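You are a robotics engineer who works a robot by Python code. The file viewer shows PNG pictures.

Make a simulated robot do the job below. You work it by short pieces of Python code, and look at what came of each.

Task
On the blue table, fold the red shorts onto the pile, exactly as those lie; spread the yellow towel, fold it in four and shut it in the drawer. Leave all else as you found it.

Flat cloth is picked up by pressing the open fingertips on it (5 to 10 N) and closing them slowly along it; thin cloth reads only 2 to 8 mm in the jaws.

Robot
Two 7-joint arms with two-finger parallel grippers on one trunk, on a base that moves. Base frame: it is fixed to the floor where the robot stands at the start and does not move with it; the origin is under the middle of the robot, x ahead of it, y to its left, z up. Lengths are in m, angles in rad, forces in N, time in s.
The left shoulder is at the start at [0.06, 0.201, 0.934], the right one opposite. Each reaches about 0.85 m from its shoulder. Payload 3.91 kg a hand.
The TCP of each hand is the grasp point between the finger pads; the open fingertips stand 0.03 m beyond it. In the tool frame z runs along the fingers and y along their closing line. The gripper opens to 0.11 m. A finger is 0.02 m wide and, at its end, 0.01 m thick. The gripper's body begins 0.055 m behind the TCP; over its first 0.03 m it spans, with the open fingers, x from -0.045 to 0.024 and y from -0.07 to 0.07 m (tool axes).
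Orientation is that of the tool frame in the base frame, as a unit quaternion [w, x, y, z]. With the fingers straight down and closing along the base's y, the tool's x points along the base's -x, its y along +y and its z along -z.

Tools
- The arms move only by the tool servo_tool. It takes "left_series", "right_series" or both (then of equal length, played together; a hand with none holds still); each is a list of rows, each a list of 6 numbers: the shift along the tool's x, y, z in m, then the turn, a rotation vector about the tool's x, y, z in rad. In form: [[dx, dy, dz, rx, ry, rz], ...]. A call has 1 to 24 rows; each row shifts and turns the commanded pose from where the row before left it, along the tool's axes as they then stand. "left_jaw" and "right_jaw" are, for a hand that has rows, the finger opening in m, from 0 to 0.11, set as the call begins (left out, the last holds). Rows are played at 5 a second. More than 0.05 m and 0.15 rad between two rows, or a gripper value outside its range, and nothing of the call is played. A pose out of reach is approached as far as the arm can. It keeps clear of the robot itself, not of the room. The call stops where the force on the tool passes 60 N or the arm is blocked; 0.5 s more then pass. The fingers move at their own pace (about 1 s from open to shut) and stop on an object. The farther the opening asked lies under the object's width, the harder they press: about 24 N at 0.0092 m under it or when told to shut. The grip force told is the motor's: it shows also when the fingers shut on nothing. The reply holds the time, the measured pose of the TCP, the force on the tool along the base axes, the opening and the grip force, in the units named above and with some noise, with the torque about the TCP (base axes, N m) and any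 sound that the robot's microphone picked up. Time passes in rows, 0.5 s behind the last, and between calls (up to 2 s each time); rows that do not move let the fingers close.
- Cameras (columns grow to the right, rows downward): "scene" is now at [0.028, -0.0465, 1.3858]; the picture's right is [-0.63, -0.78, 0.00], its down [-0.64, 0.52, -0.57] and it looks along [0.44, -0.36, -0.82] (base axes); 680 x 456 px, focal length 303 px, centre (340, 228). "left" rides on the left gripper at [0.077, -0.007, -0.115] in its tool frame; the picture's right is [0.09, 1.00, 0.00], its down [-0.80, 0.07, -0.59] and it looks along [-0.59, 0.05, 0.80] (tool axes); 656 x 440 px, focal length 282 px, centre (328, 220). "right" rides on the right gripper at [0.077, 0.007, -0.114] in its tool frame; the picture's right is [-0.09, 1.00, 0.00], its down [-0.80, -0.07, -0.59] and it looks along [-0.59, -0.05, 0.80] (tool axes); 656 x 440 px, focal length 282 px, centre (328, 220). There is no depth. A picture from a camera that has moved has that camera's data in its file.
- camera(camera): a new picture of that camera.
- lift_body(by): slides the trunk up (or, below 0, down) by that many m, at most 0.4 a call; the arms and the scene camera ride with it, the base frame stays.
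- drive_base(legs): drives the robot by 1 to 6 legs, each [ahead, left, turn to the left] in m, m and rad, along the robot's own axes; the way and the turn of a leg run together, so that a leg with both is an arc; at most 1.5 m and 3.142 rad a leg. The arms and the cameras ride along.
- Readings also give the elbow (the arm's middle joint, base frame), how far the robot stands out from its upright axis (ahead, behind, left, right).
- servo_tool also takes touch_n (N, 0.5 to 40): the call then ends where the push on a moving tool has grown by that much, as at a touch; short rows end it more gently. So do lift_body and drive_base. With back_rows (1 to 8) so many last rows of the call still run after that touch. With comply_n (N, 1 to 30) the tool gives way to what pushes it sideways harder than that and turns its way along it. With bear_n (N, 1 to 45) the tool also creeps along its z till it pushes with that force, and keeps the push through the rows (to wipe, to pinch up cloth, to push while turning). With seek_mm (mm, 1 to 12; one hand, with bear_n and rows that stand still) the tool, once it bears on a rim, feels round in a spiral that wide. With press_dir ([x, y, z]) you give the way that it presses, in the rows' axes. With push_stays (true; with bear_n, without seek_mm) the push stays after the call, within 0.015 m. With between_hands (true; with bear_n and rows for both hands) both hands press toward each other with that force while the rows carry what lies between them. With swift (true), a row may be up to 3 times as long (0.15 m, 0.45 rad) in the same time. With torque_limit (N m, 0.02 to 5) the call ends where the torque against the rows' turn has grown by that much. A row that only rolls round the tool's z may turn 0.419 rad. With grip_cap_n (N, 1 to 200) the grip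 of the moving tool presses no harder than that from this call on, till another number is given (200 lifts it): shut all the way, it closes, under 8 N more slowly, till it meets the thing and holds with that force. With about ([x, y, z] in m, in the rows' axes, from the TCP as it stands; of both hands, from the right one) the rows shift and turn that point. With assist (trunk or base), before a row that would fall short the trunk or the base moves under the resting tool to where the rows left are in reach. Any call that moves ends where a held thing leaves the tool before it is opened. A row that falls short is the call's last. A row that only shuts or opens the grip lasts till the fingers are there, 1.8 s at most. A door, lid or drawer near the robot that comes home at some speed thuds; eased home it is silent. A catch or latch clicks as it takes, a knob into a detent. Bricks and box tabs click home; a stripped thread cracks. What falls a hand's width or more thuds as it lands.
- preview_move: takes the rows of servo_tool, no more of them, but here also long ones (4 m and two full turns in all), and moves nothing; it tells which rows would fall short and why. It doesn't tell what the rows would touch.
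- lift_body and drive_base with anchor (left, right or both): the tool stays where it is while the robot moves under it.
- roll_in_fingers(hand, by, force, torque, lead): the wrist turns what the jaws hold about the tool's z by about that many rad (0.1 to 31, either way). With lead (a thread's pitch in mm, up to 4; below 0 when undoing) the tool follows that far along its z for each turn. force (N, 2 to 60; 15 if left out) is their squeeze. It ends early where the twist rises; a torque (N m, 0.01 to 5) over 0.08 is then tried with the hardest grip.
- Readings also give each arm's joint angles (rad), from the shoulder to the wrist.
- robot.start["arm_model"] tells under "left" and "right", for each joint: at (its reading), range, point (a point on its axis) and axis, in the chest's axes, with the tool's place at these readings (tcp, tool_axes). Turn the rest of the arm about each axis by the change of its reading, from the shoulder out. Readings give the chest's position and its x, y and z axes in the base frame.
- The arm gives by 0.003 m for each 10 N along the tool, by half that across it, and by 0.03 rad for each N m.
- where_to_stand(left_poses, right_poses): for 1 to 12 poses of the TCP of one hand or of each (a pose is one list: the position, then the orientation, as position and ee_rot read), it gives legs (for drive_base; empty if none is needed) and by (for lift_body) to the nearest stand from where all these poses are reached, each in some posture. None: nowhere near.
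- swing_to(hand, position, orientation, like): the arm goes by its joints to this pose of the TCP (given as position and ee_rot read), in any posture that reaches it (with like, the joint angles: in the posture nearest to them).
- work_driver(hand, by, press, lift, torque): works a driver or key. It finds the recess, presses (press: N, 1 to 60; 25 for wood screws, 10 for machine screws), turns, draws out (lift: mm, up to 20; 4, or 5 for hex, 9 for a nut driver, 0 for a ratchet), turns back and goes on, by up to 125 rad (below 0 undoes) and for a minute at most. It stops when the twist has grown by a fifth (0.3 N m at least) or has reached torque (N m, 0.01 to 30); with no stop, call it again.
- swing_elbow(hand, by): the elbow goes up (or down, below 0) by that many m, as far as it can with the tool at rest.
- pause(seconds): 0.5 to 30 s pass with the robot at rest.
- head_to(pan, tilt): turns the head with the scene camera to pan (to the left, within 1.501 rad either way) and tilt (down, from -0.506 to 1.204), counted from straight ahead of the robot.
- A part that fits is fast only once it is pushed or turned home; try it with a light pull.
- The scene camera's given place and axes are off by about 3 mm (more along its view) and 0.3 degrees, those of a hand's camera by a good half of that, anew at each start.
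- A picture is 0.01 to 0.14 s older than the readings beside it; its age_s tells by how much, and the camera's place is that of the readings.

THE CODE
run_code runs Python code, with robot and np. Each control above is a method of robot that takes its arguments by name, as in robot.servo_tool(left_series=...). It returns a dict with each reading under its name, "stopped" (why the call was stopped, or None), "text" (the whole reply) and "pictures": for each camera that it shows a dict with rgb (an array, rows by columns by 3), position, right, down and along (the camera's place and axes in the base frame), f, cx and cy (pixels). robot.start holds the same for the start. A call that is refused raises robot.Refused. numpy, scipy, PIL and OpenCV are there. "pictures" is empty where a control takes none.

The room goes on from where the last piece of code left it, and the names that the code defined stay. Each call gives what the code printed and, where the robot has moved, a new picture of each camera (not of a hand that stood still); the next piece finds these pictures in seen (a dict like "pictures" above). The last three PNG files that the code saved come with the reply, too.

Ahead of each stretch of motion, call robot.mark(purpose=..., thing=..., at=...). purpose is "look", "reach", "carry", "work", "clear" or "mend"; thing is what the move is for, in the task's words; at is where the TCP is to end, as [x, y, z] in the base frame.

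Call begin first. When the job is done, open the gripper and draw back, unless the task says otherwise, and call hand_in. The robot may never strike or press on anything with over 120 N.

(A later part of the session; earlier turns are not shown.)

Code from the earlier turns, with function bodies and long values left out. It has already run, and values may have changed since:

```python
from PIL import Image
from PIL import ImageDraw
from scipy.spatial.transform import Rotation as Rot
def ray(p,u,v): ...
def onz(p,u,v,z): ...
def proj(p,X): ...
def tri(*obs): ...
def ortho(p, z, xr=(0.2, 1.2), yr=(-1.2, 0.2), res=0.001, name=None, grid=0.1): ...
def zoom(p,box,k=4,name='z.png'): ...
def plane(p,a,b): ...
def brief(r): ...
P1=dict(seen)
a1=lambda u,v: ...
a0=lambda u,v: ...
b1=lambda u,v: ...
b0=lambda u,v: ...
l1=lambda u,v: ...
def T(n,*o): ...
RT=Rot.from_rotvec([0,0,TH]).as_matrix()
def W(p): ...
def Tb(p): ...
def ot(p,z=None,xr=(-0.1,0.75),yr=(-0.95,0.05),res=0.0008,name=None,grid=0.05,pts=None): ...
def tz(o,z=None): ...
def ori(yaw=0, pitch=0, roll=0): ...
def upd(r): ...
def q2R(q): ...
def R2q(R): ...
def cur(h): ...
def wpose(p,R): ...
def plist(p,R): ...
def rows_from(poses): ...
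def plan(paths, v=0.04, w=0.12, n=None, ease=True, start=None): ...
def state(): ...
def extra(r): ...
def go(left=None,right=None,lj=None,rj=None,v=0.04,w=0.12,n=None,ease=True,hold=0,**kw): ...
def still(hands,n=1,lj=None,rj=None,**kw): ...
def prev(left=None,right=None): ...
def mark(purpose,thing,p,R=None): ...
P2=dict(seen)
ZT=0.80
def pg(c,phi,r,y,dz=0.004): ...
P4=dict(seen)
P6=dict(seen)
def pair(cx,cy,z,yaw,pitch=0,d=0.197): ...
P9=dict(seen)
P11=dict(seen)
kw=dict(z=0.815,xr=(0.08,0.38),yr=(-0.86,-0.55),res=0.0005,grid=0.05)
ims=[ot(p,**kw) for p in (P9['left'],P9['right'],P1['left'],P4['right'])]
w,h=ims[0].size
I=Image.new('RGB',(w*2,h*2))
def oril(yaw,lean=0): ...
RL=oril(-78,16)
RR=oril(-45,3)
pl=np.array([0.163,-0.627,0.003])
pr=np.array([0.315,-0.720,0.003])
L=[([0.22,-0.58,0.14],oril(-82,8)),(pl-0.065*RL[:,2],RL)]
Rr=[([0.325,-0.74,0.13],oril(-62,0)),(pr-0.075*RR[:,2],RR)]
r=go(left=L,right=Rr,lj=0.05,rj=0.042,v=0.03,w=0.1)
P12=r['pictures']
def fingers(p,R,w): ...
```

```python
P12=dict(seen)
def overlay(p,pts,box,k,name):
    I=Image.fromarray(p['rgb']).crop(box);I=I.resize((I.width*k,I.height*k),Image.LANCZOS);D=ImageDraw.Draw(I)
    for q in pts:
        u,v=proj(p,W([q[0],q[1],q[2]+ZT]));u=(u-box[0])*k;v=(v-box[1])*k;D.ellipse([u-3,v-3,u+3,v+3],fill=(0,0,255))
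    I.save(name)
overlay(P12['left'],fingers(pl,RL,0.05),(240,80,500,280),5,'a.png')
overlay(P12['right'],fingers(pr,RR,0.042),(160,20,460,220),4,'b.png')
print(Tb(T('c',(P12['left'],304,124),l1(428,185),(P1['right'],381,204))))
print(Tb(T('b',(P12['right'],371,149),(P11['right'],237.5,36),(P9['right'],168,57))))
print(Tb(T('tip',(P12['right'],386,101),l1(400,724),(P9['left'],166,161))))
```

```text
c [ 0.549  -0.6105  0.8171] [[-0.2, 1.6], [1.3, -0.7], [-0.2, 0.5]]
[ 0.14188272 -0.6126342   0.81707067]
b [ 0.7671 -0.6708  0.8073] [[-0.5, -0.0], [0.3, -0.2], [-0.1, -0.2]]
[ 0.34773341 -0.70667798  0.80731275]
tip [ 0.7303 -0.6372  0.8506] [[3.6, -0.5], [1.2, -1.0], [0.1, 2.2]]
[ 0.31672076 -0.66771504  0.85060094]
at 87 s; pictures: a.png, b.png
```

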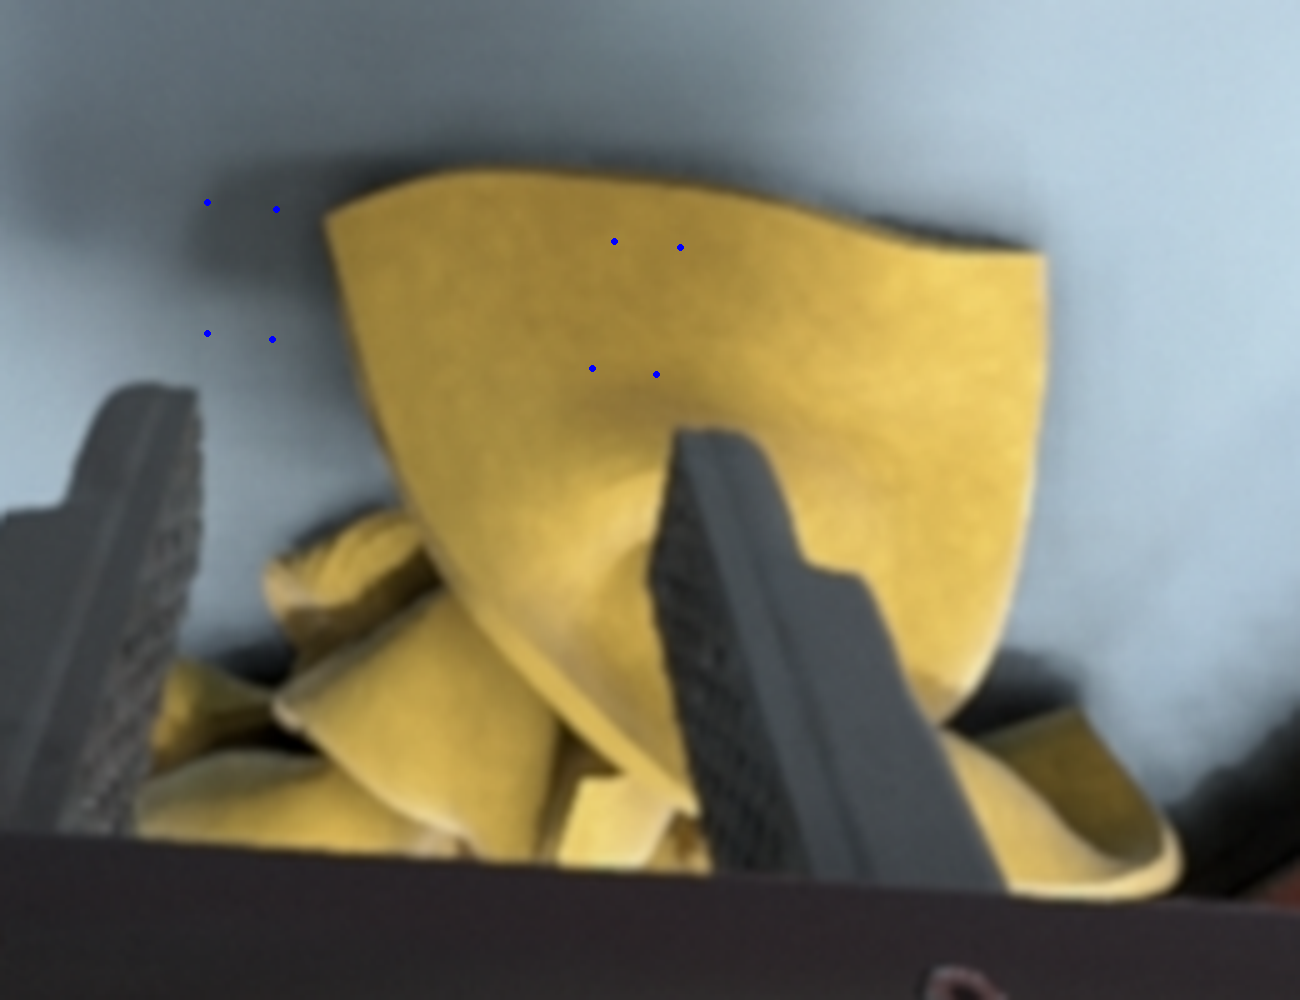

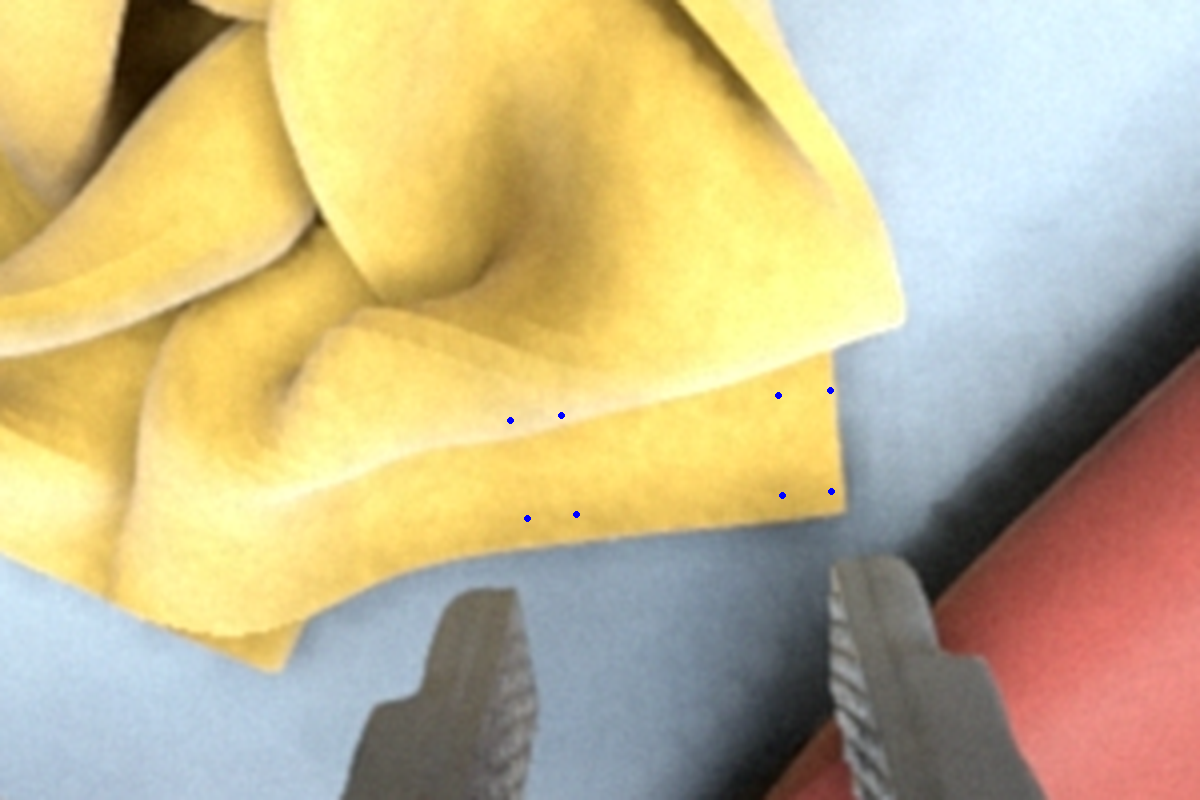

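```python
pl=np.array([0.165,-0.625,0.005]);pr=np.array([0.317,-0.720,0.003])
r=go(left=[(pl-0.008*RL[:,2],RL)],right=[(pr-0.009*RR[:,2],RR)],v=0.02)
mark("work","yellow towel",pl,RL)
r=still(['left','right'],n=6,bear_n=7)
r=still(['left','right'],n=6,lj=0.0,rj=0.0,bear_n=7,grip_cap_n=7.8)
r=still(['left','right'],n=1,lj=0.0,rj=0.0,grip_cap_n=200)
```

```text
> left joints allow a turn about the tool's z of: [5.061, -5.061]
  > right joints allow a turn about the tool's z of: [2.793, -4.887]
left tip [ 0.1648 -0.6229  0.0125] z [ 0.05 -0.27 -0.96] x [-0.2   0.94 -0.28] F [-0.2  0.4  0.2] w 0.0502 g 0.1 q [-0.71, 1.05, -0.1, 2.08, -0.23, 0.02, -0.48]
right tip [ 0.3172 -0.7202  0.0121] z [ 0.04 -0.04 -1.  ] x [-0.7   0.71 -0.05] F [-0.  -0.1  0.2] w 0.0422 g 0.0 q [-0.18, 0.92, -0.2, 1.8, -0.54, 0.47, 1.34]
base [-0.153 -0.547] hd 0.4 chest z 1.114 t 88.2 stopped None
  > left joints allow a turn about the tool's z of: [5.061, -6.283]
  > right joints allow a turn about the tool's z of: [2.793, -4.887]
left tip [ 0.1651 -0.6247  0.0058] z [ 0.06 -0.27 -0.96] x [-0.2   0.94 -0.28] F [-0.6  1.2  6.1] w 0.05 g 0.0 q [-0.72, 1.08, -0.1, 2.07, -0.23, 0.0, -0.48]
right tip [ 0.3169 -0.72    0.0048] z [ 0.04 -0.04 -1.  ] x [-0.7   0.71 -0.05] F [-0.1  0.3  6.4] w 0.0422 g 0.0 q [-0.18, 0.94, -0.2, 1.8, -0.54, 0.46, 1.34]
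base [-0.153 -0.547] hd 0.4 chest z 1.1142 t 89.7 stopped None
  > left joints allow a turn about the tool's z of: [5.061, -6.283]
  > right joints allow a turn about the tool's z of: [2.793, -4.887]
left tip [ 0.1669 -0.6257  0.0056] z [ 0.06 -0.27 -0.96] x [-0.2   0.94 -0.28] F [0.8 1.3 8.1] w 0.0063 g 11.7 q [-0.72, 1.08, -0.11, 2.06, -0.23, 0.0, -0.48]
right tip [ 0.3179 -0.7202  0.0047] z [ 0.04 -0.04 -1.  ] x [-0.71  0.7  -0.06] F [ 1.1 -0.3  7.4] w 0.0147 g 6.1 q [-0.18, 0.94, -0.2, 1.8, -0.54, 0.45, 1.34]
base [-0.153 -0.547] hd 0.4 chest z 1.1141 t 94.1 stopped None
  > left joints allow a turn about the tool's z of: [5.061, -6.283]
  > right joints allow a turn about the tool's z of: [2.793, -4.887]
left tip [ 0.1669 -0.6258  0.0056] z [ 0.06 -0.27 -0.96] x [-0.2   0.94 -0.28] F [1.1 1.7 7.6] w 0.0063 g 11.2 q [-0.72, 1.08, -0.1, 2.06, -0.23, 0.01, -0.48]
right tip [ 0.3179 -0.7202  0.0046] z [ 0.04 -0.04 -1.  ] x [-0.71  0.7  -0.06] F [-0.5  0.2  7.9] w 0.0107 g 20.0 q [-0.18, 0.94, -0.21, 1.8, -0.54, 0.45, 1.34]
base [-0.153 -0.547] hd 0.4 chest z 1.1141 t 95.5 stopped None
at 96 s; pictures: scene, right, left
```

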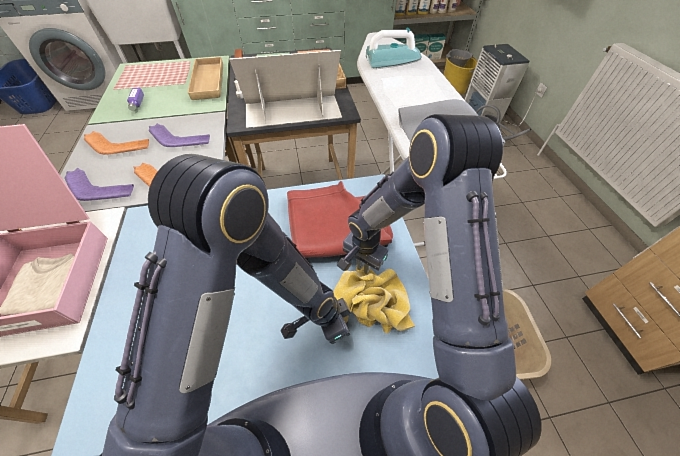

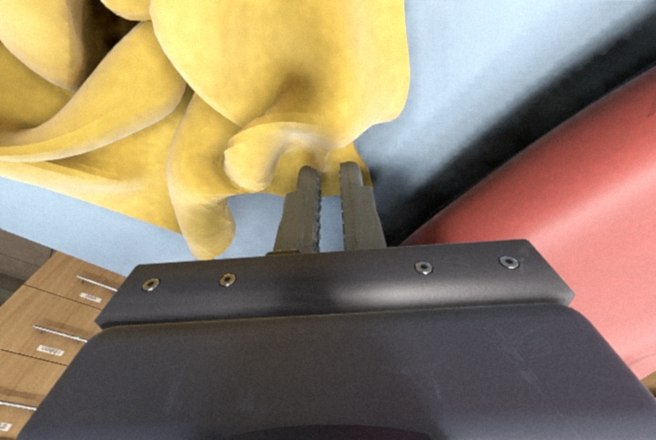

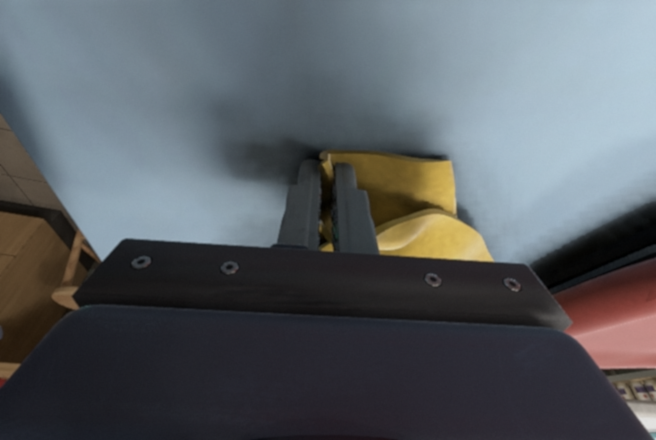

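```python
mark("work","yellow towel",[0.25,-0.70,0.5])
r=go(left=[([0.168,-0.612,0.065],oril(-79,12))],right=[([0.308,-0.718,0.065],oril(-47,3))],lj=0.0,rj=0.0,v=0.015,grip_cap_n=200)
```

```text
> left joints allow a turn about the tool's z of: [3.316, -4.712]
  > right joints allow a turn about the tool's z of: [2.793, -4.887]
left tip [ 0.1668 -0.611   0.0624] z [ 0.04 -0.21 -0.98] x [-0.19  0.96 -0.22] F [ 0.5  0.3 -0.2] w 0.0044 g 23.8 q [-0.75, 0.89, -0.1, 2.09, -0.23, 0.23, -0.48]
right tip [ 0.3078 -0.7179  0.0626] z [ 0.04 -0.04 -1.  ] x [-0.68  0.73 -0.06] F [0. 0. 0.] w 0.0099 g 20.3 q [-0.23, 0.78, -0.19, 1.86, -0.5, 0.56, 1.34]
base [-0.153 -0.547] hd 0.4 chest z 1.114 t 97.2 stopped None
at 97 s; pictures: scene, right, left
```

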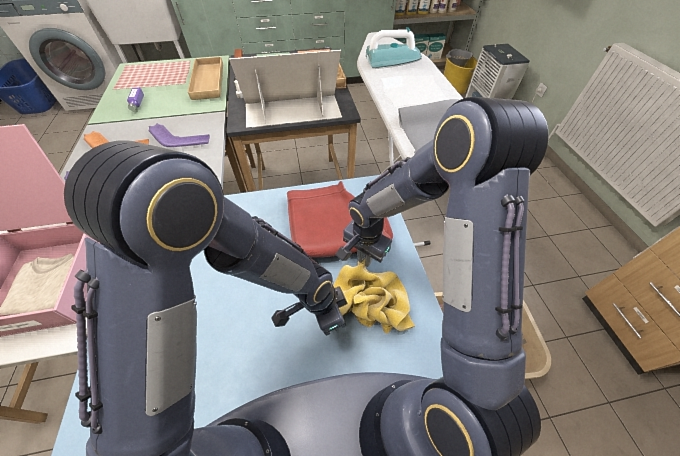

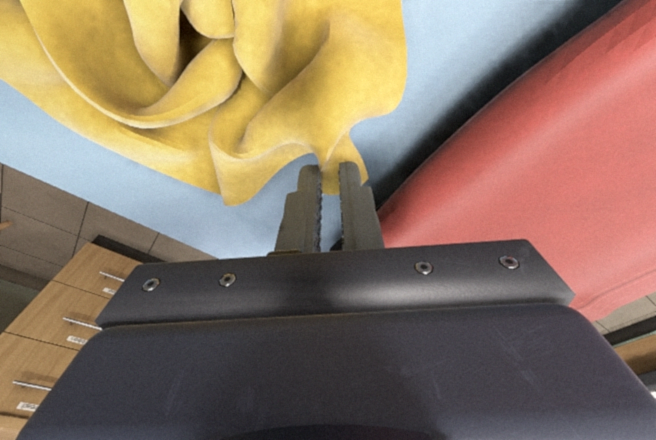

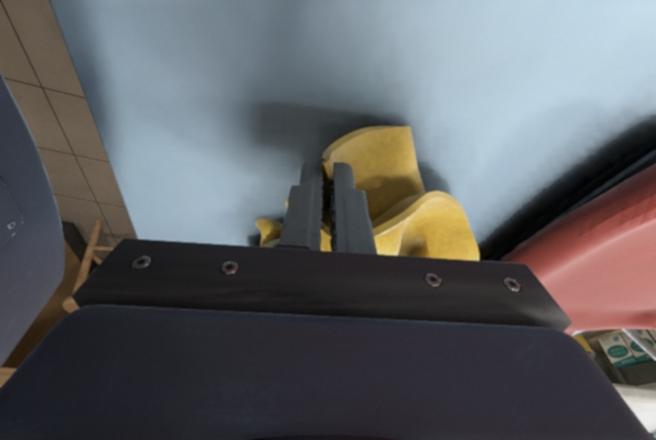

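```python
L=[([0.195,-0.565,0.18],oril(-83,6)),([0.235,-0.48,0.35],ori(-88)),([0.25,-0.43,0.48],ori(-90))]
Rr=[([0.285,-0.725,0.18],oril(-62,0)),([0.255,-0.70,0.35],ori(-82)),([0.25,-0.665,0.48],ori(-90))]
prev(left=L,right=Rr)
r=go(left=L,right=Rr,v=0.028,w=0.1)
```

```text
every row is in reach
  > left joints allow a turn about the tool's z of: [1.92, -4.887]
  > right joints allow a turn about the tool's z of: [1.047, -5.236]
left tip [ 0.2501 -0.4313  0.4803] z [ 0.  0. -1.] x [0. 1. 0.] F [ 0.1  0.4 -0.3] w 0.0044 g 24.3 q [-0.6, 0.28, -0.03, 1.22, -0.3, 1.83, -1.06]
right tip [ 0.2498 -0.6649  0.4795] z [-0.  0. -1.] x [0. 1. 0.] F [ 0.1  0.1 -0.4] w 0.0099 g 20.7 q [-0.66, 0.27, -0.13, 1.23, -0.27, 1.82, 2.07]
base [-0.153 -0.547] hd 0.4 chest z 1.114 t 102.1 stopped None
at 102 s; pictures: scene, right, left
```

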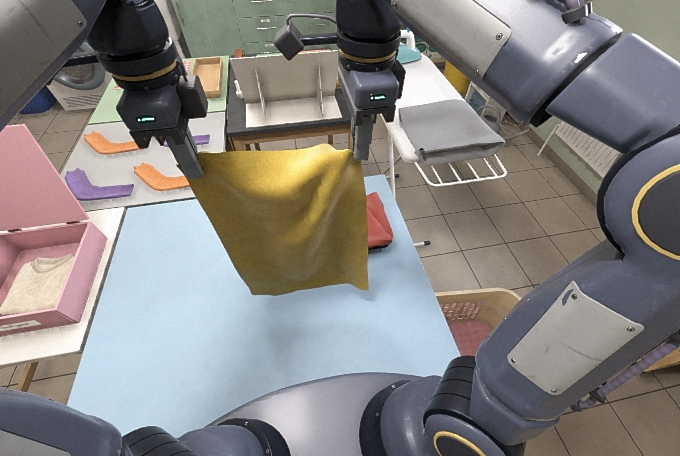

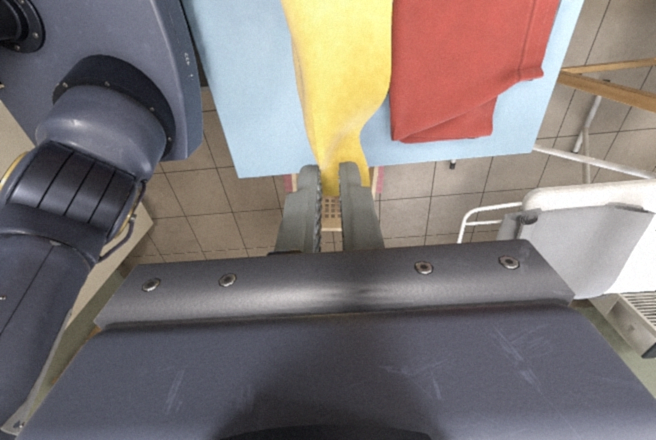

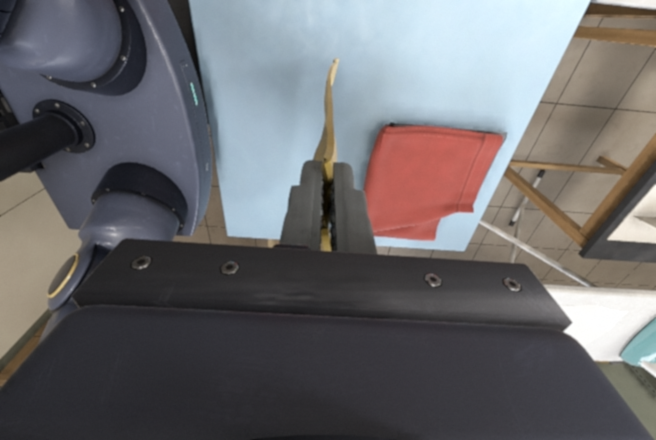

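```python
P13=dict(seen)
zoom(P13['scene'],(160,120,410,320),5,'a.png')
zoom(P13['left'],(280,40,560,260),4,'b.png')
def onx(p,u,v,X):
    o,d=ray(p,u,v);o=Tb(o);d=RT.T@d;q=o+d*(X-o[0])/d[0];q[2]-=ZT;return np.round(q,3)
for uv in [(252,294),(369,290),(197,152),(355,150),(190,178)]: print(onx(P13['scene'],*uv,0.25))
print(Tb(T('bl',(P13['left'],337,59),(P13['scene'],252,294))))
```

```text
[ 0.25  -0.422  0.11 ]
[ 0.25  -0.715  0.018]
[ 0.25  -0.443  0.519]
[ 0.25  -0.657  0.491]
[ 0.25  -0.419  0.478]
bl [ 0.6394 -0.3975  0.883 ] [[-0.1, -0.1], [0.1, -0.1]]
[ 0.26480299 -0.41658976  0.8829684 ]
at 102 s; pictures: a.png, b.png
```

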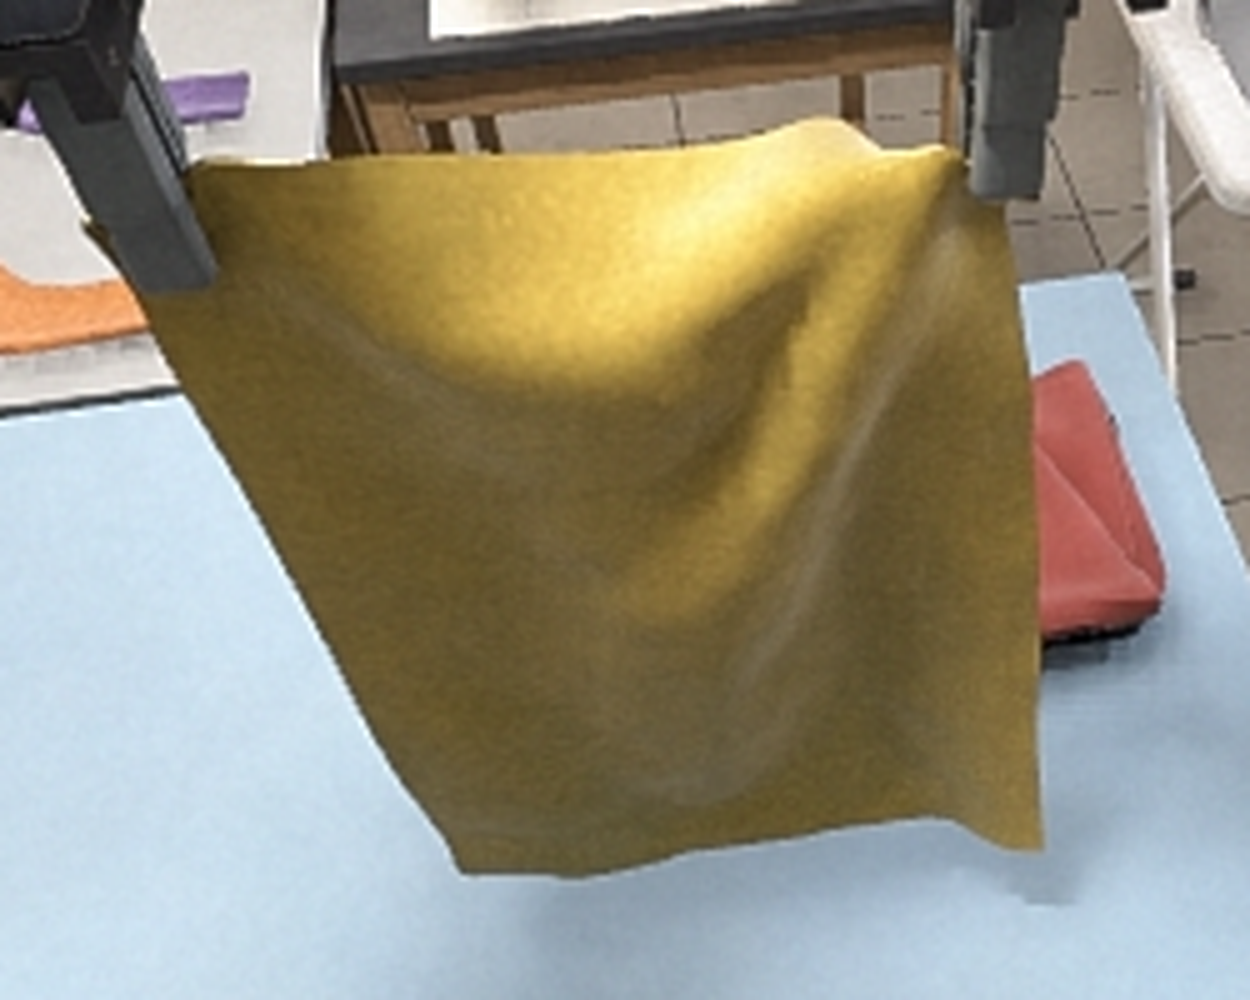

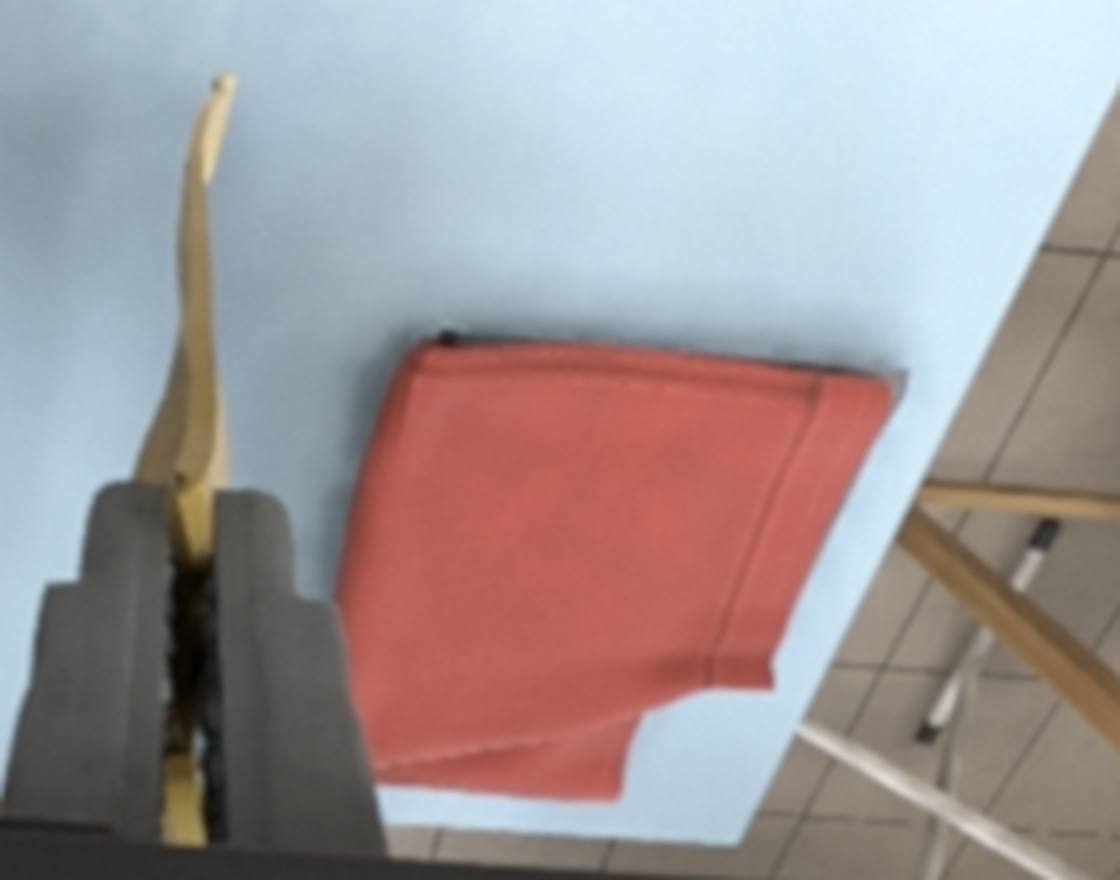

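```python
mark("work","yellow towel",[0.11,-0.46,0.012],ori(-90,25))
r=upd(robot.drive_base(legs=[[-0.088,0.135,-0.007]]));extra(r);state()
D=0.262;YC=-0.33
Wp=[pair(0.36,-0.36,0.475,-90,22,0.255),pair(0.535,YC,0.435,-90,45,D),pair(0.49,YC,0.37,-90,45,D),pair(0.30,YC,0.185,-90,42,D),pair(0.125,YC,0.022,-90,30,D)]
L=[w[0] for w in Wp];Rr=[w[1] for w in Wp]
prev(left=L,right=Rr)
```

```text
left tip [ 0.1621 -0.3017  0.4809] z [ 0. -0. -1.] x [ 0.01  1.   -0.  ] F [ 0.2  0.5 -0.2] w 0.0044 g 24.0 q [-0.6, 0.28, -0.03, 1.22, -0.3, 1.83, -1.06]
right tip [ 0.16   -0.5354  0.4796] z [ 0.  0. -1.] x [0.01 1.   0.  ] F [-0.  -0.3 -0.5] w 0.0099 g 20.2 q [-0.66, 0.27, -0.13, 1.23, -0.27, 1.82, 2.07]
base [-0.24  -0.416] hd -0.3 chest z 1.114 t 104.5 stopped None
every row is in reach
at 105 s; pictures: scene, right, left
```

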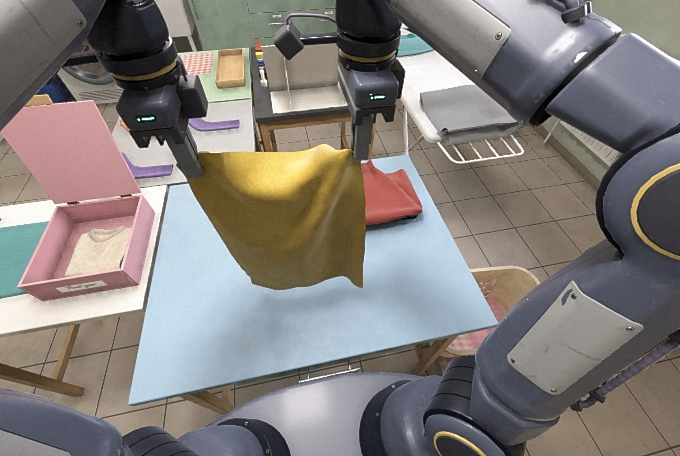

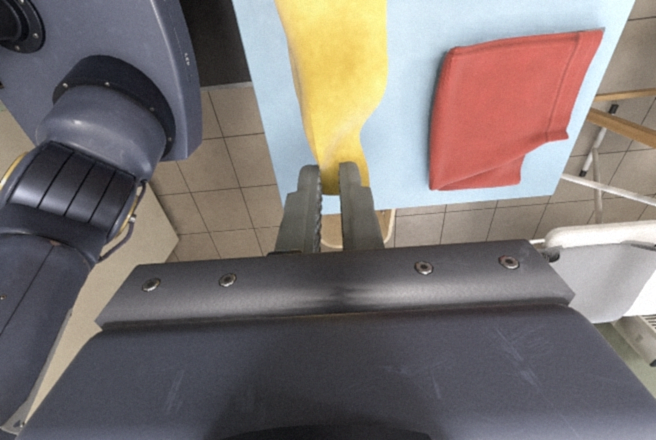

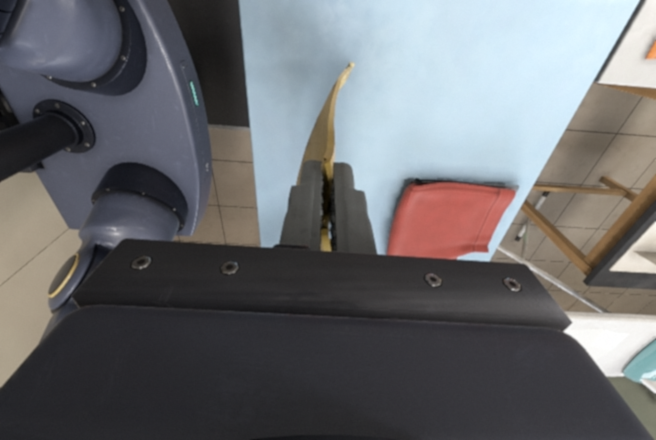

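```python
Wp=[pair(0.32,-0.35,0.475,-90,18,0.25),pair(0.555,YC,0.44,-90,47,D)]
L=[w[0] for w in Wp];Rr=[w[1] for w in Wp]
prev(left=L,right=Rr)
r=go(left=L,right=Rr,v=0.026,w=0.08)
```

```text
every row is in reach
  > left joints allow a turn about the tool's z of: [1.571, -4.712]
  > right joints allow a turn about the tool's z of: [1.047, -4.712]
left tip [ 0.5556 -0.1994  0.4393] z [ 0.73 -0.01 -0.69] x [ 0.01  1.   -0.  ] F [-0.1 -2.1 -0.1] w 0.0044 g 24.1 q [-0.16, 0.88, -0.05, 0.5, -0.36, 0.99, -1.51]
right tip [ 0.5568 -0.4608  0.4403] z [ 0.73 -0.   -0.68] x [ 0.  1. -0.] F [-1.2  4.6 -0.8] w 0.0095 g 19.3 q [-0.42, 1.21, -0.17, 0.05, -0.41, 1.21, 1.84]
base [-0.24  -0.416] hd -0.3 chest z 1.114 t 111.4 stopped None
at 112 s; pictures: scene, right, left
```

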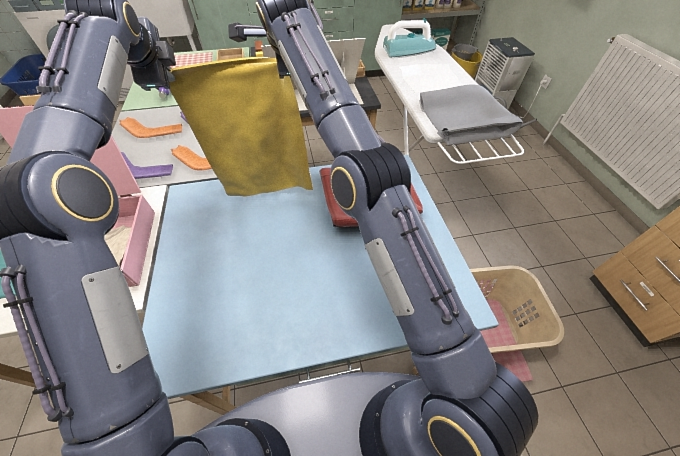

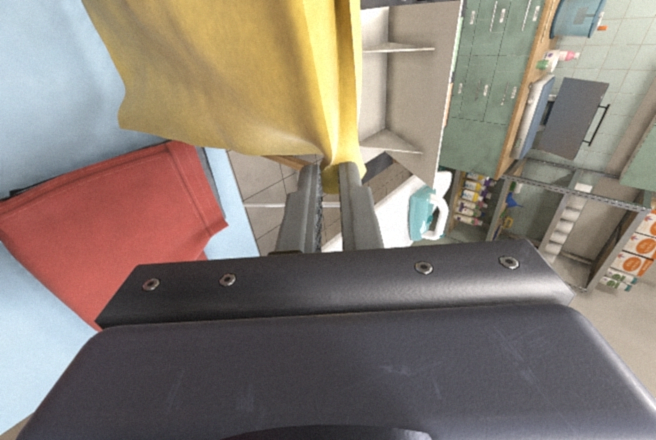

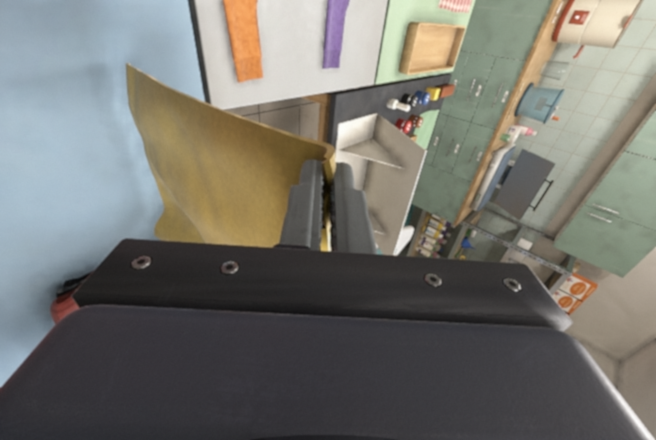

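```python
D=0.258
Wp=[pair(0.50,YC,0.385,-90,47,D),pair(0.305,YC,0.205,-90,44,D),pair(0.165,YC,0.075,-90,36,D),pair(0.112,YC,0.020,-90,32,D)]
L=[w[0] for w in Wp];Rr=[w[1] for w in Wp]
prev(left=L,right=Rr)
r=go(left=L,right=Rr,v=0.029,w=0.08)
```

```text
every row is in reach
  > left joints allow a turn about the tool's z of: [0.175, -1.047]
  > right joints allow a turn about the tool's z of: [2.967, -1.047]
left tip [ 0.1135 -0.2025  0.0177] z [ 0.53  0.01 -0.85] x [-0.01  1.    0.01] F [-0.  -0.1  0. ] w 0.0044 g 24.2 q [-0.57, 1.23, -0.8, 2.54, -0.27, -1.0, -1.04]
right tip [ 0.1088 -0.4595  0.021 ] z [ 0.53 -0.   -0.85] x [ 0.  1. -0.] F [-0.4  2.1  0. ] w 0.0099 g 19.9 q [-1.33, 1.33, -0.65, 2.37, 0.04, -0.44, 2.57]
base [-0.24  -0.416] hd -0.3 chest z 1.114 t 119.0 stopped None
at 119 s; pictures: scene, right, left
```

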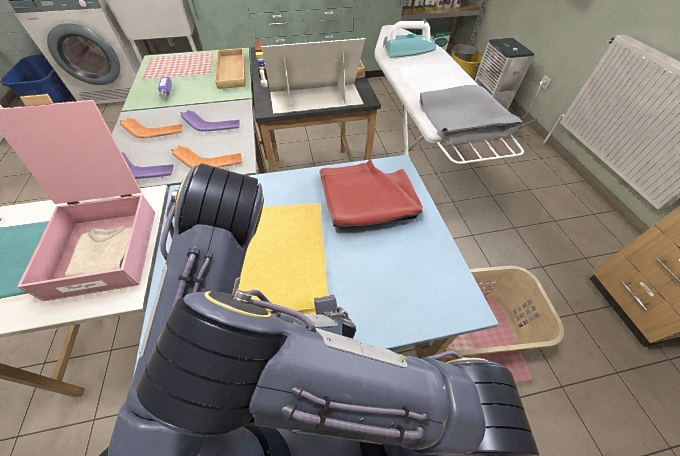

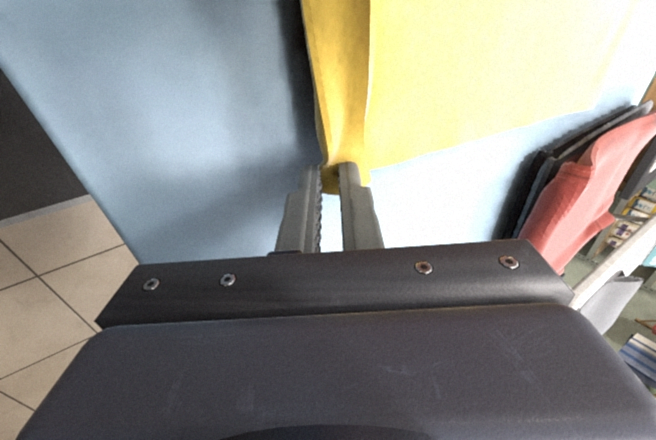

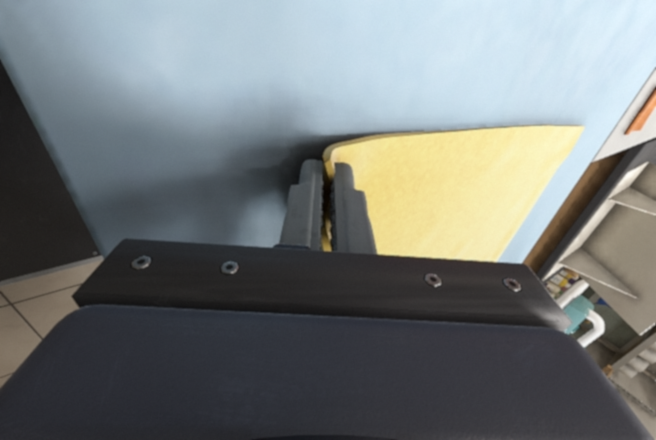

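```python
mark("clear","yellow towel",[0.06,-0.46,0.02])
r=still(['left','right'],n=1,lj=0.036,rj=0.036)
L=[([0.098,-0.2025,0.017],ori(-90,18)),([0.058,-0.2025,0.016],ori(-90,2))]
Rr=[([0.094,-0.461,0.017],ori(-90,18)),([0.052,-0.463,0.016],ori(-90,2))]
prev(left=L,right=Rr)
```

```text
> left joints allow a turn about the tool's z of: [0.175, -1.047]
  > right joints allow a turn about the tool's z of: [2.967, -1.047]
left tip [ 0.1134 -0.2018  0.0181] z [ 0.53  0.01 -0.85] x [-0.01  1.    0.01] F [-0.1  0.6  0.1] w 0.0355 g 0.1 q [-0.57, 1.22, -0.8, 2.55, -0.28, -1.0, -1.04]
right tip [ 0.1091 -0.4591  0.0212] z [ 0.53  0.   -0.85] x [0.   1.   0.01] F [-0.6  1.2 -0.1] w 0.0357 g 0.0 q [-1.32, 1.33, -0.65, 2.37, 0.04, -0.45, 2.57]
base [-0.24  -0.416] hd -0.3 chest z 1.114 t 120.0 stopped None
every row is in reach
at 120 s; pictures: scene, right, left
```

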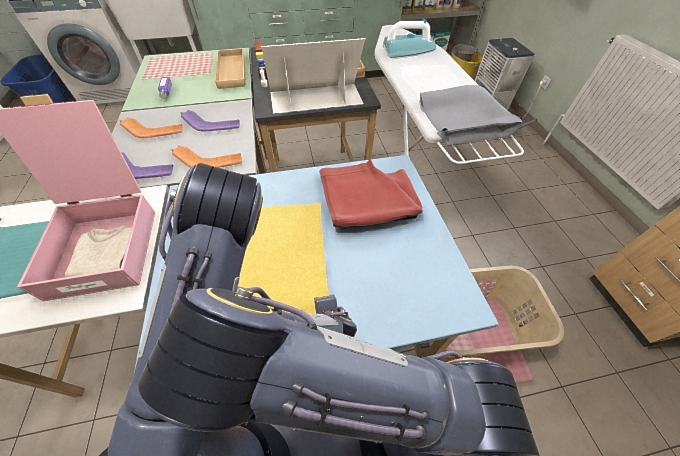

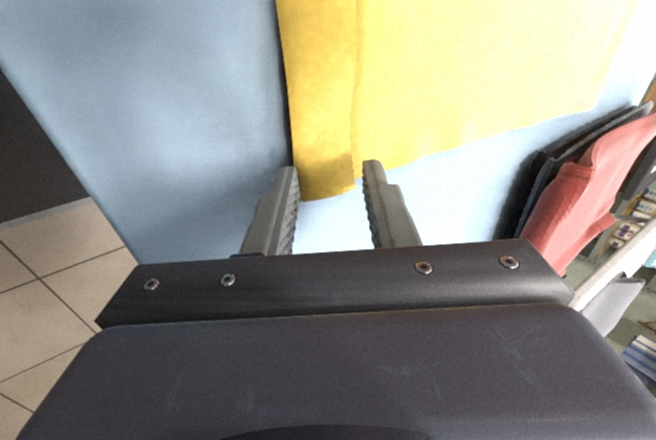

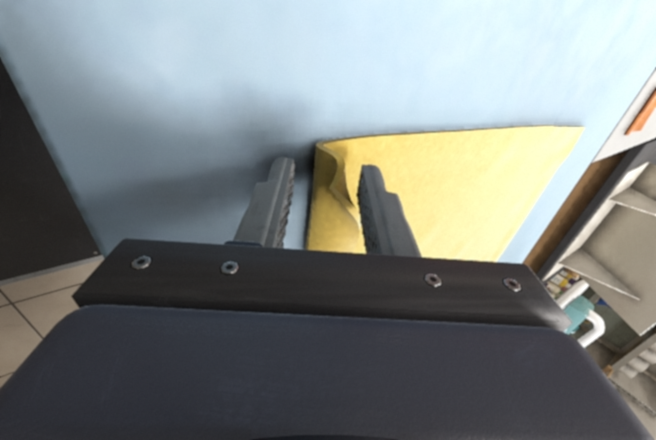

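```python
P14=dict(seen)
zoom(P14['left'],(270,110,420,260),6,'a.png')
zoom(P14['right'],(250,0,430,220),5,'b.png')
for uv in [(355,188),(352,120),(356,20),(303,200),(290,120),(278,10)]: print('R',uv,tz((P14['right'],*uv),0.807))
for uv in [(316,144),(326,143),(342,165),(355,208),(307,245),(360,240)]: print('L',uv,tz((P14['left'],*uv),0.808))
print('far corners',tz((P14['left'],584,127),0.803),tz((P14['right'],598,108),0.803))
```

```text
R (355, 188) [ 0.138 -0.483]
R (352, 120) [ 0.138 -0.436]
R (356, 20) [ 0.143 -0.387]
R (303, 200) [ 0.097 -0.476]
R (290, 120) [ 0.098 -0.426]
R (278, 10) [ 0.101 -0.38 ]
L (316, 144) [ 0.11  -0.184]
L (326, 143) [ 0.117 -0.184]
L (342, 165) [ 0.13 -0.2 ]
L (355, 208) [ 0.147 -0.237]
L (307, 245) [ 0.108 -0.257]
L (360, 240) [ 0.158 -0.272]
far corners [ 0.536 -0.217] [ 0.527 -0.515]
at 120 s; pictures: a.png, b.png
```

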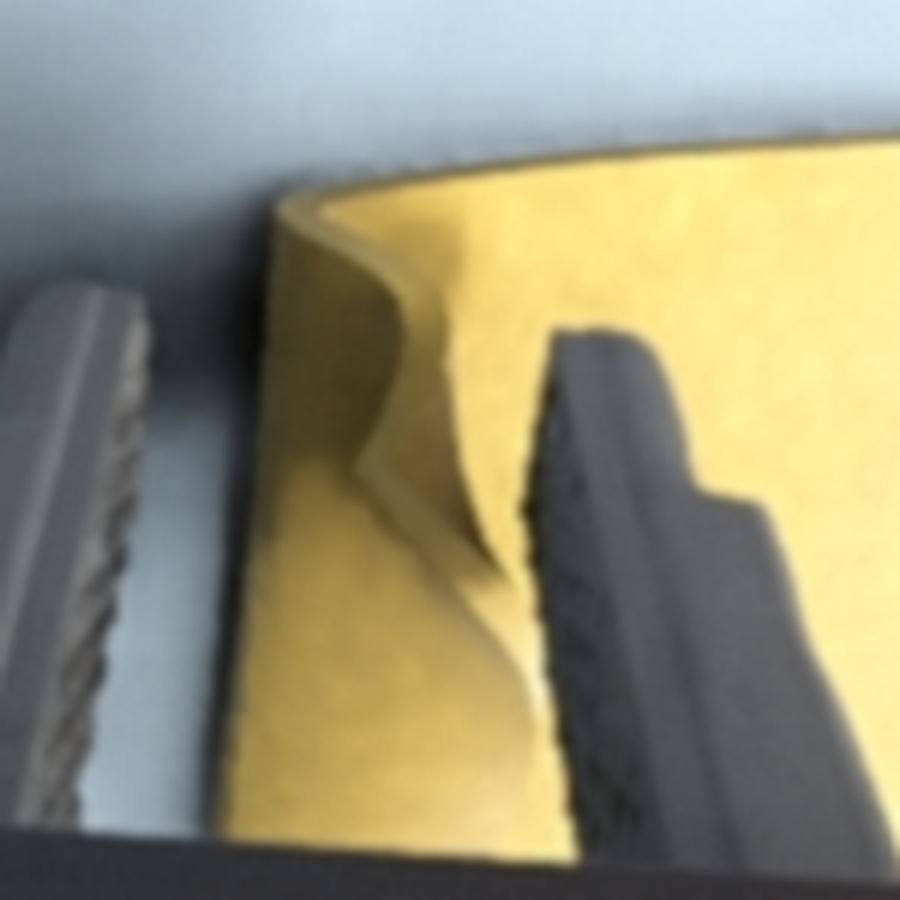

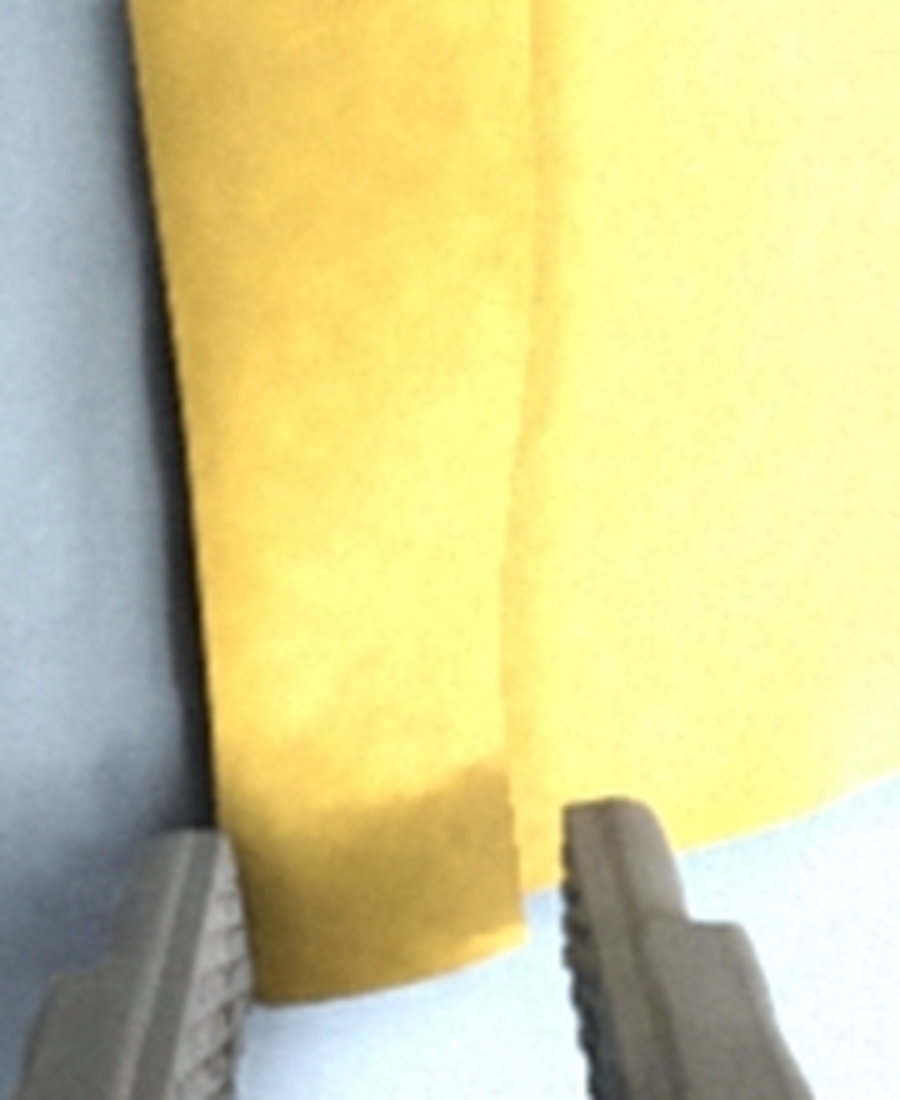

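```python
Rb=ori(-90,-15)
hc=0.0065+0.028*np.sin(np.radians(15))
L=[([0.116,-0.206,0.038],ori(-90,14)),([0.142,-0.218,0.032],ori(-90,-8)),([0.142,-0.222,hc],Rb)]
Rr=[([0.112,-0.456,0.038],ori(-90,14)),([0.138,-0.449,0.032],ori(-90,-8)),([0.138,-0.447,hc],Rb)]
L2=[([0.040,-0.218,hc],Rb)];R2=[([0.032,-0.443,hc],Rb)]
prev(left=L+L2,right=Rr+R2)
mark("mend","yellow towel",R2[0][0],Rb)
r=go(left=L,right=Rr,v=0.02,w=0.11)
r=go(left=L2,right=R2,v=0.016)
```

```text
every row is in reach
  > left joints allow a turn about the tool's z of: [2.269, -5.411]
  > right joints allow a turn about the tool's z of: [1.745, -5.76]
left tip [ 0.1419 -0.223   0.0142] z [-0.26 -0.   -0.97] x [ 0.  1. -0.] F [ 0.4  0.6 -0.1] w 0.0355 g 0.1 q [0.04, 0.87, -0.0, 1.87, -0.53, 0.73, -1.11]
right tip [ 0.1376 -0.4469  0.0136] z [-0.26 -0.   -0.97] x [-0.01  1.   -0.  ] F [-0.1 -1.2 -0.8] w 0.0357 g 0.1 q [-0.44, 1.06, -0.11, 1.74, -0.19, 0.72, 2.14]
base [-0.24  -0.416] hd -0.3 chest z 1.1147 t 122.5 stopped None
  > left joints allow a turn about the tool's z of: [2.443, -5.236]
  > right joints allow a turn about the tool's z of: [1.92, -6.109]
left tip [ 0.0407 -0.2181  0.0133] z [-0.26 -0.   -0.97] x [-0.  1. -0.] F [ 0.4  0.5 -0.3] w 0.0355 g 0.0 q [-0.02, 0.79, -0.12, 2.23, -0.65, 0.46, -0.97]
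right tip [ 0.0328 -0.4424  0.0136] z [-0.26 -0.   -0.97] x [ 0.    1.   -0.01] F [ 0.4 -1.  -0.5] w 0.0357 g 0.4 q [-0.59, 1.01, -0.13, 2.07, -0.14, 0.47, 2.26]
base [-0.24  -0.416] hd -0.3 chest z 1.1146 t 124.8 stopped None
at 125 s; pictures: scene, right, left
```

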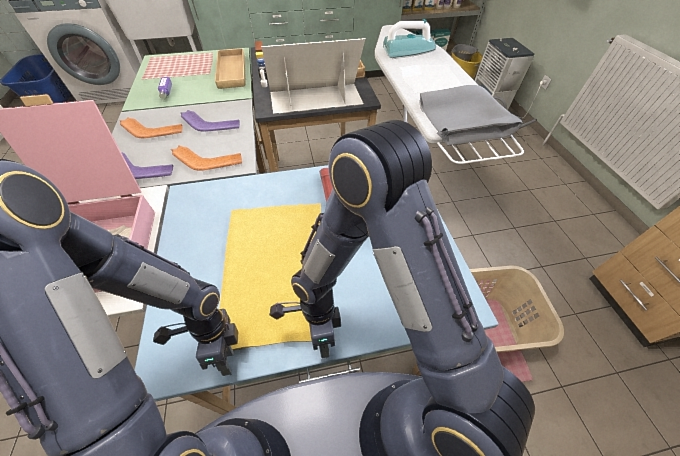

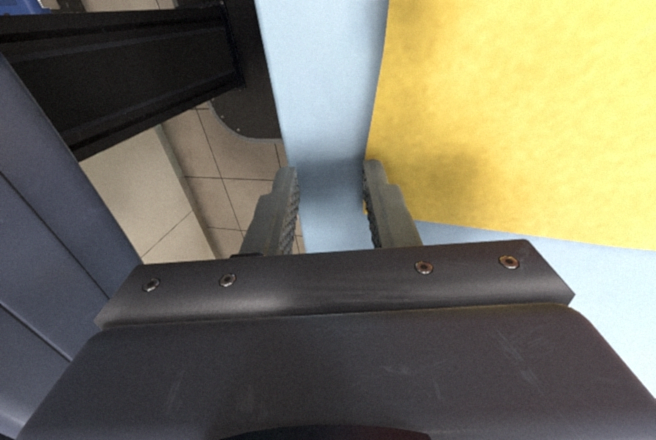

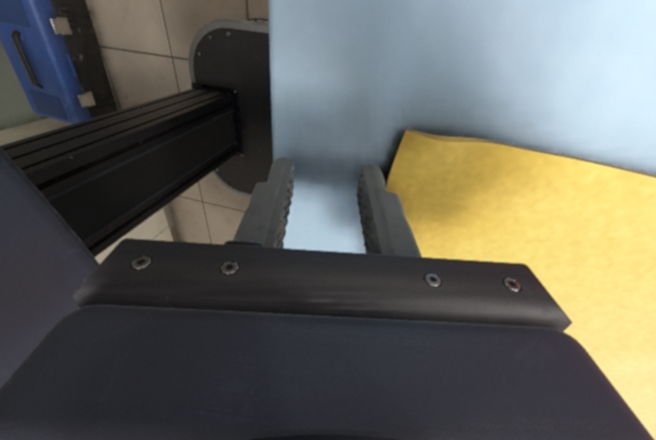

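```python
P15=dict(seen)
ot(P15['scene'],z=0.804,xr=(-0.02,0.62),yr=(-0.62,-0.05),res=0.0006,name='a.png')
print('near left',tz((P15['left'],406,129),0.805),'near right',tz((P15['right'],365,212),0.805),'right edge',tz((P15['right'],650,248),0.804),'near edge',tz((P15['right'],387,5),0.804),'left edge',tz((P15['left'],650,175),0.804))
```

```text
near left [ 0.077 -0.185] near right [ 0.052 -0.471] right edge [ 0.203 -0.481] near edge [ 0.062 -0.366] left edge [ 0.188 -0.188]
at 125 s; pictures: a.png
```

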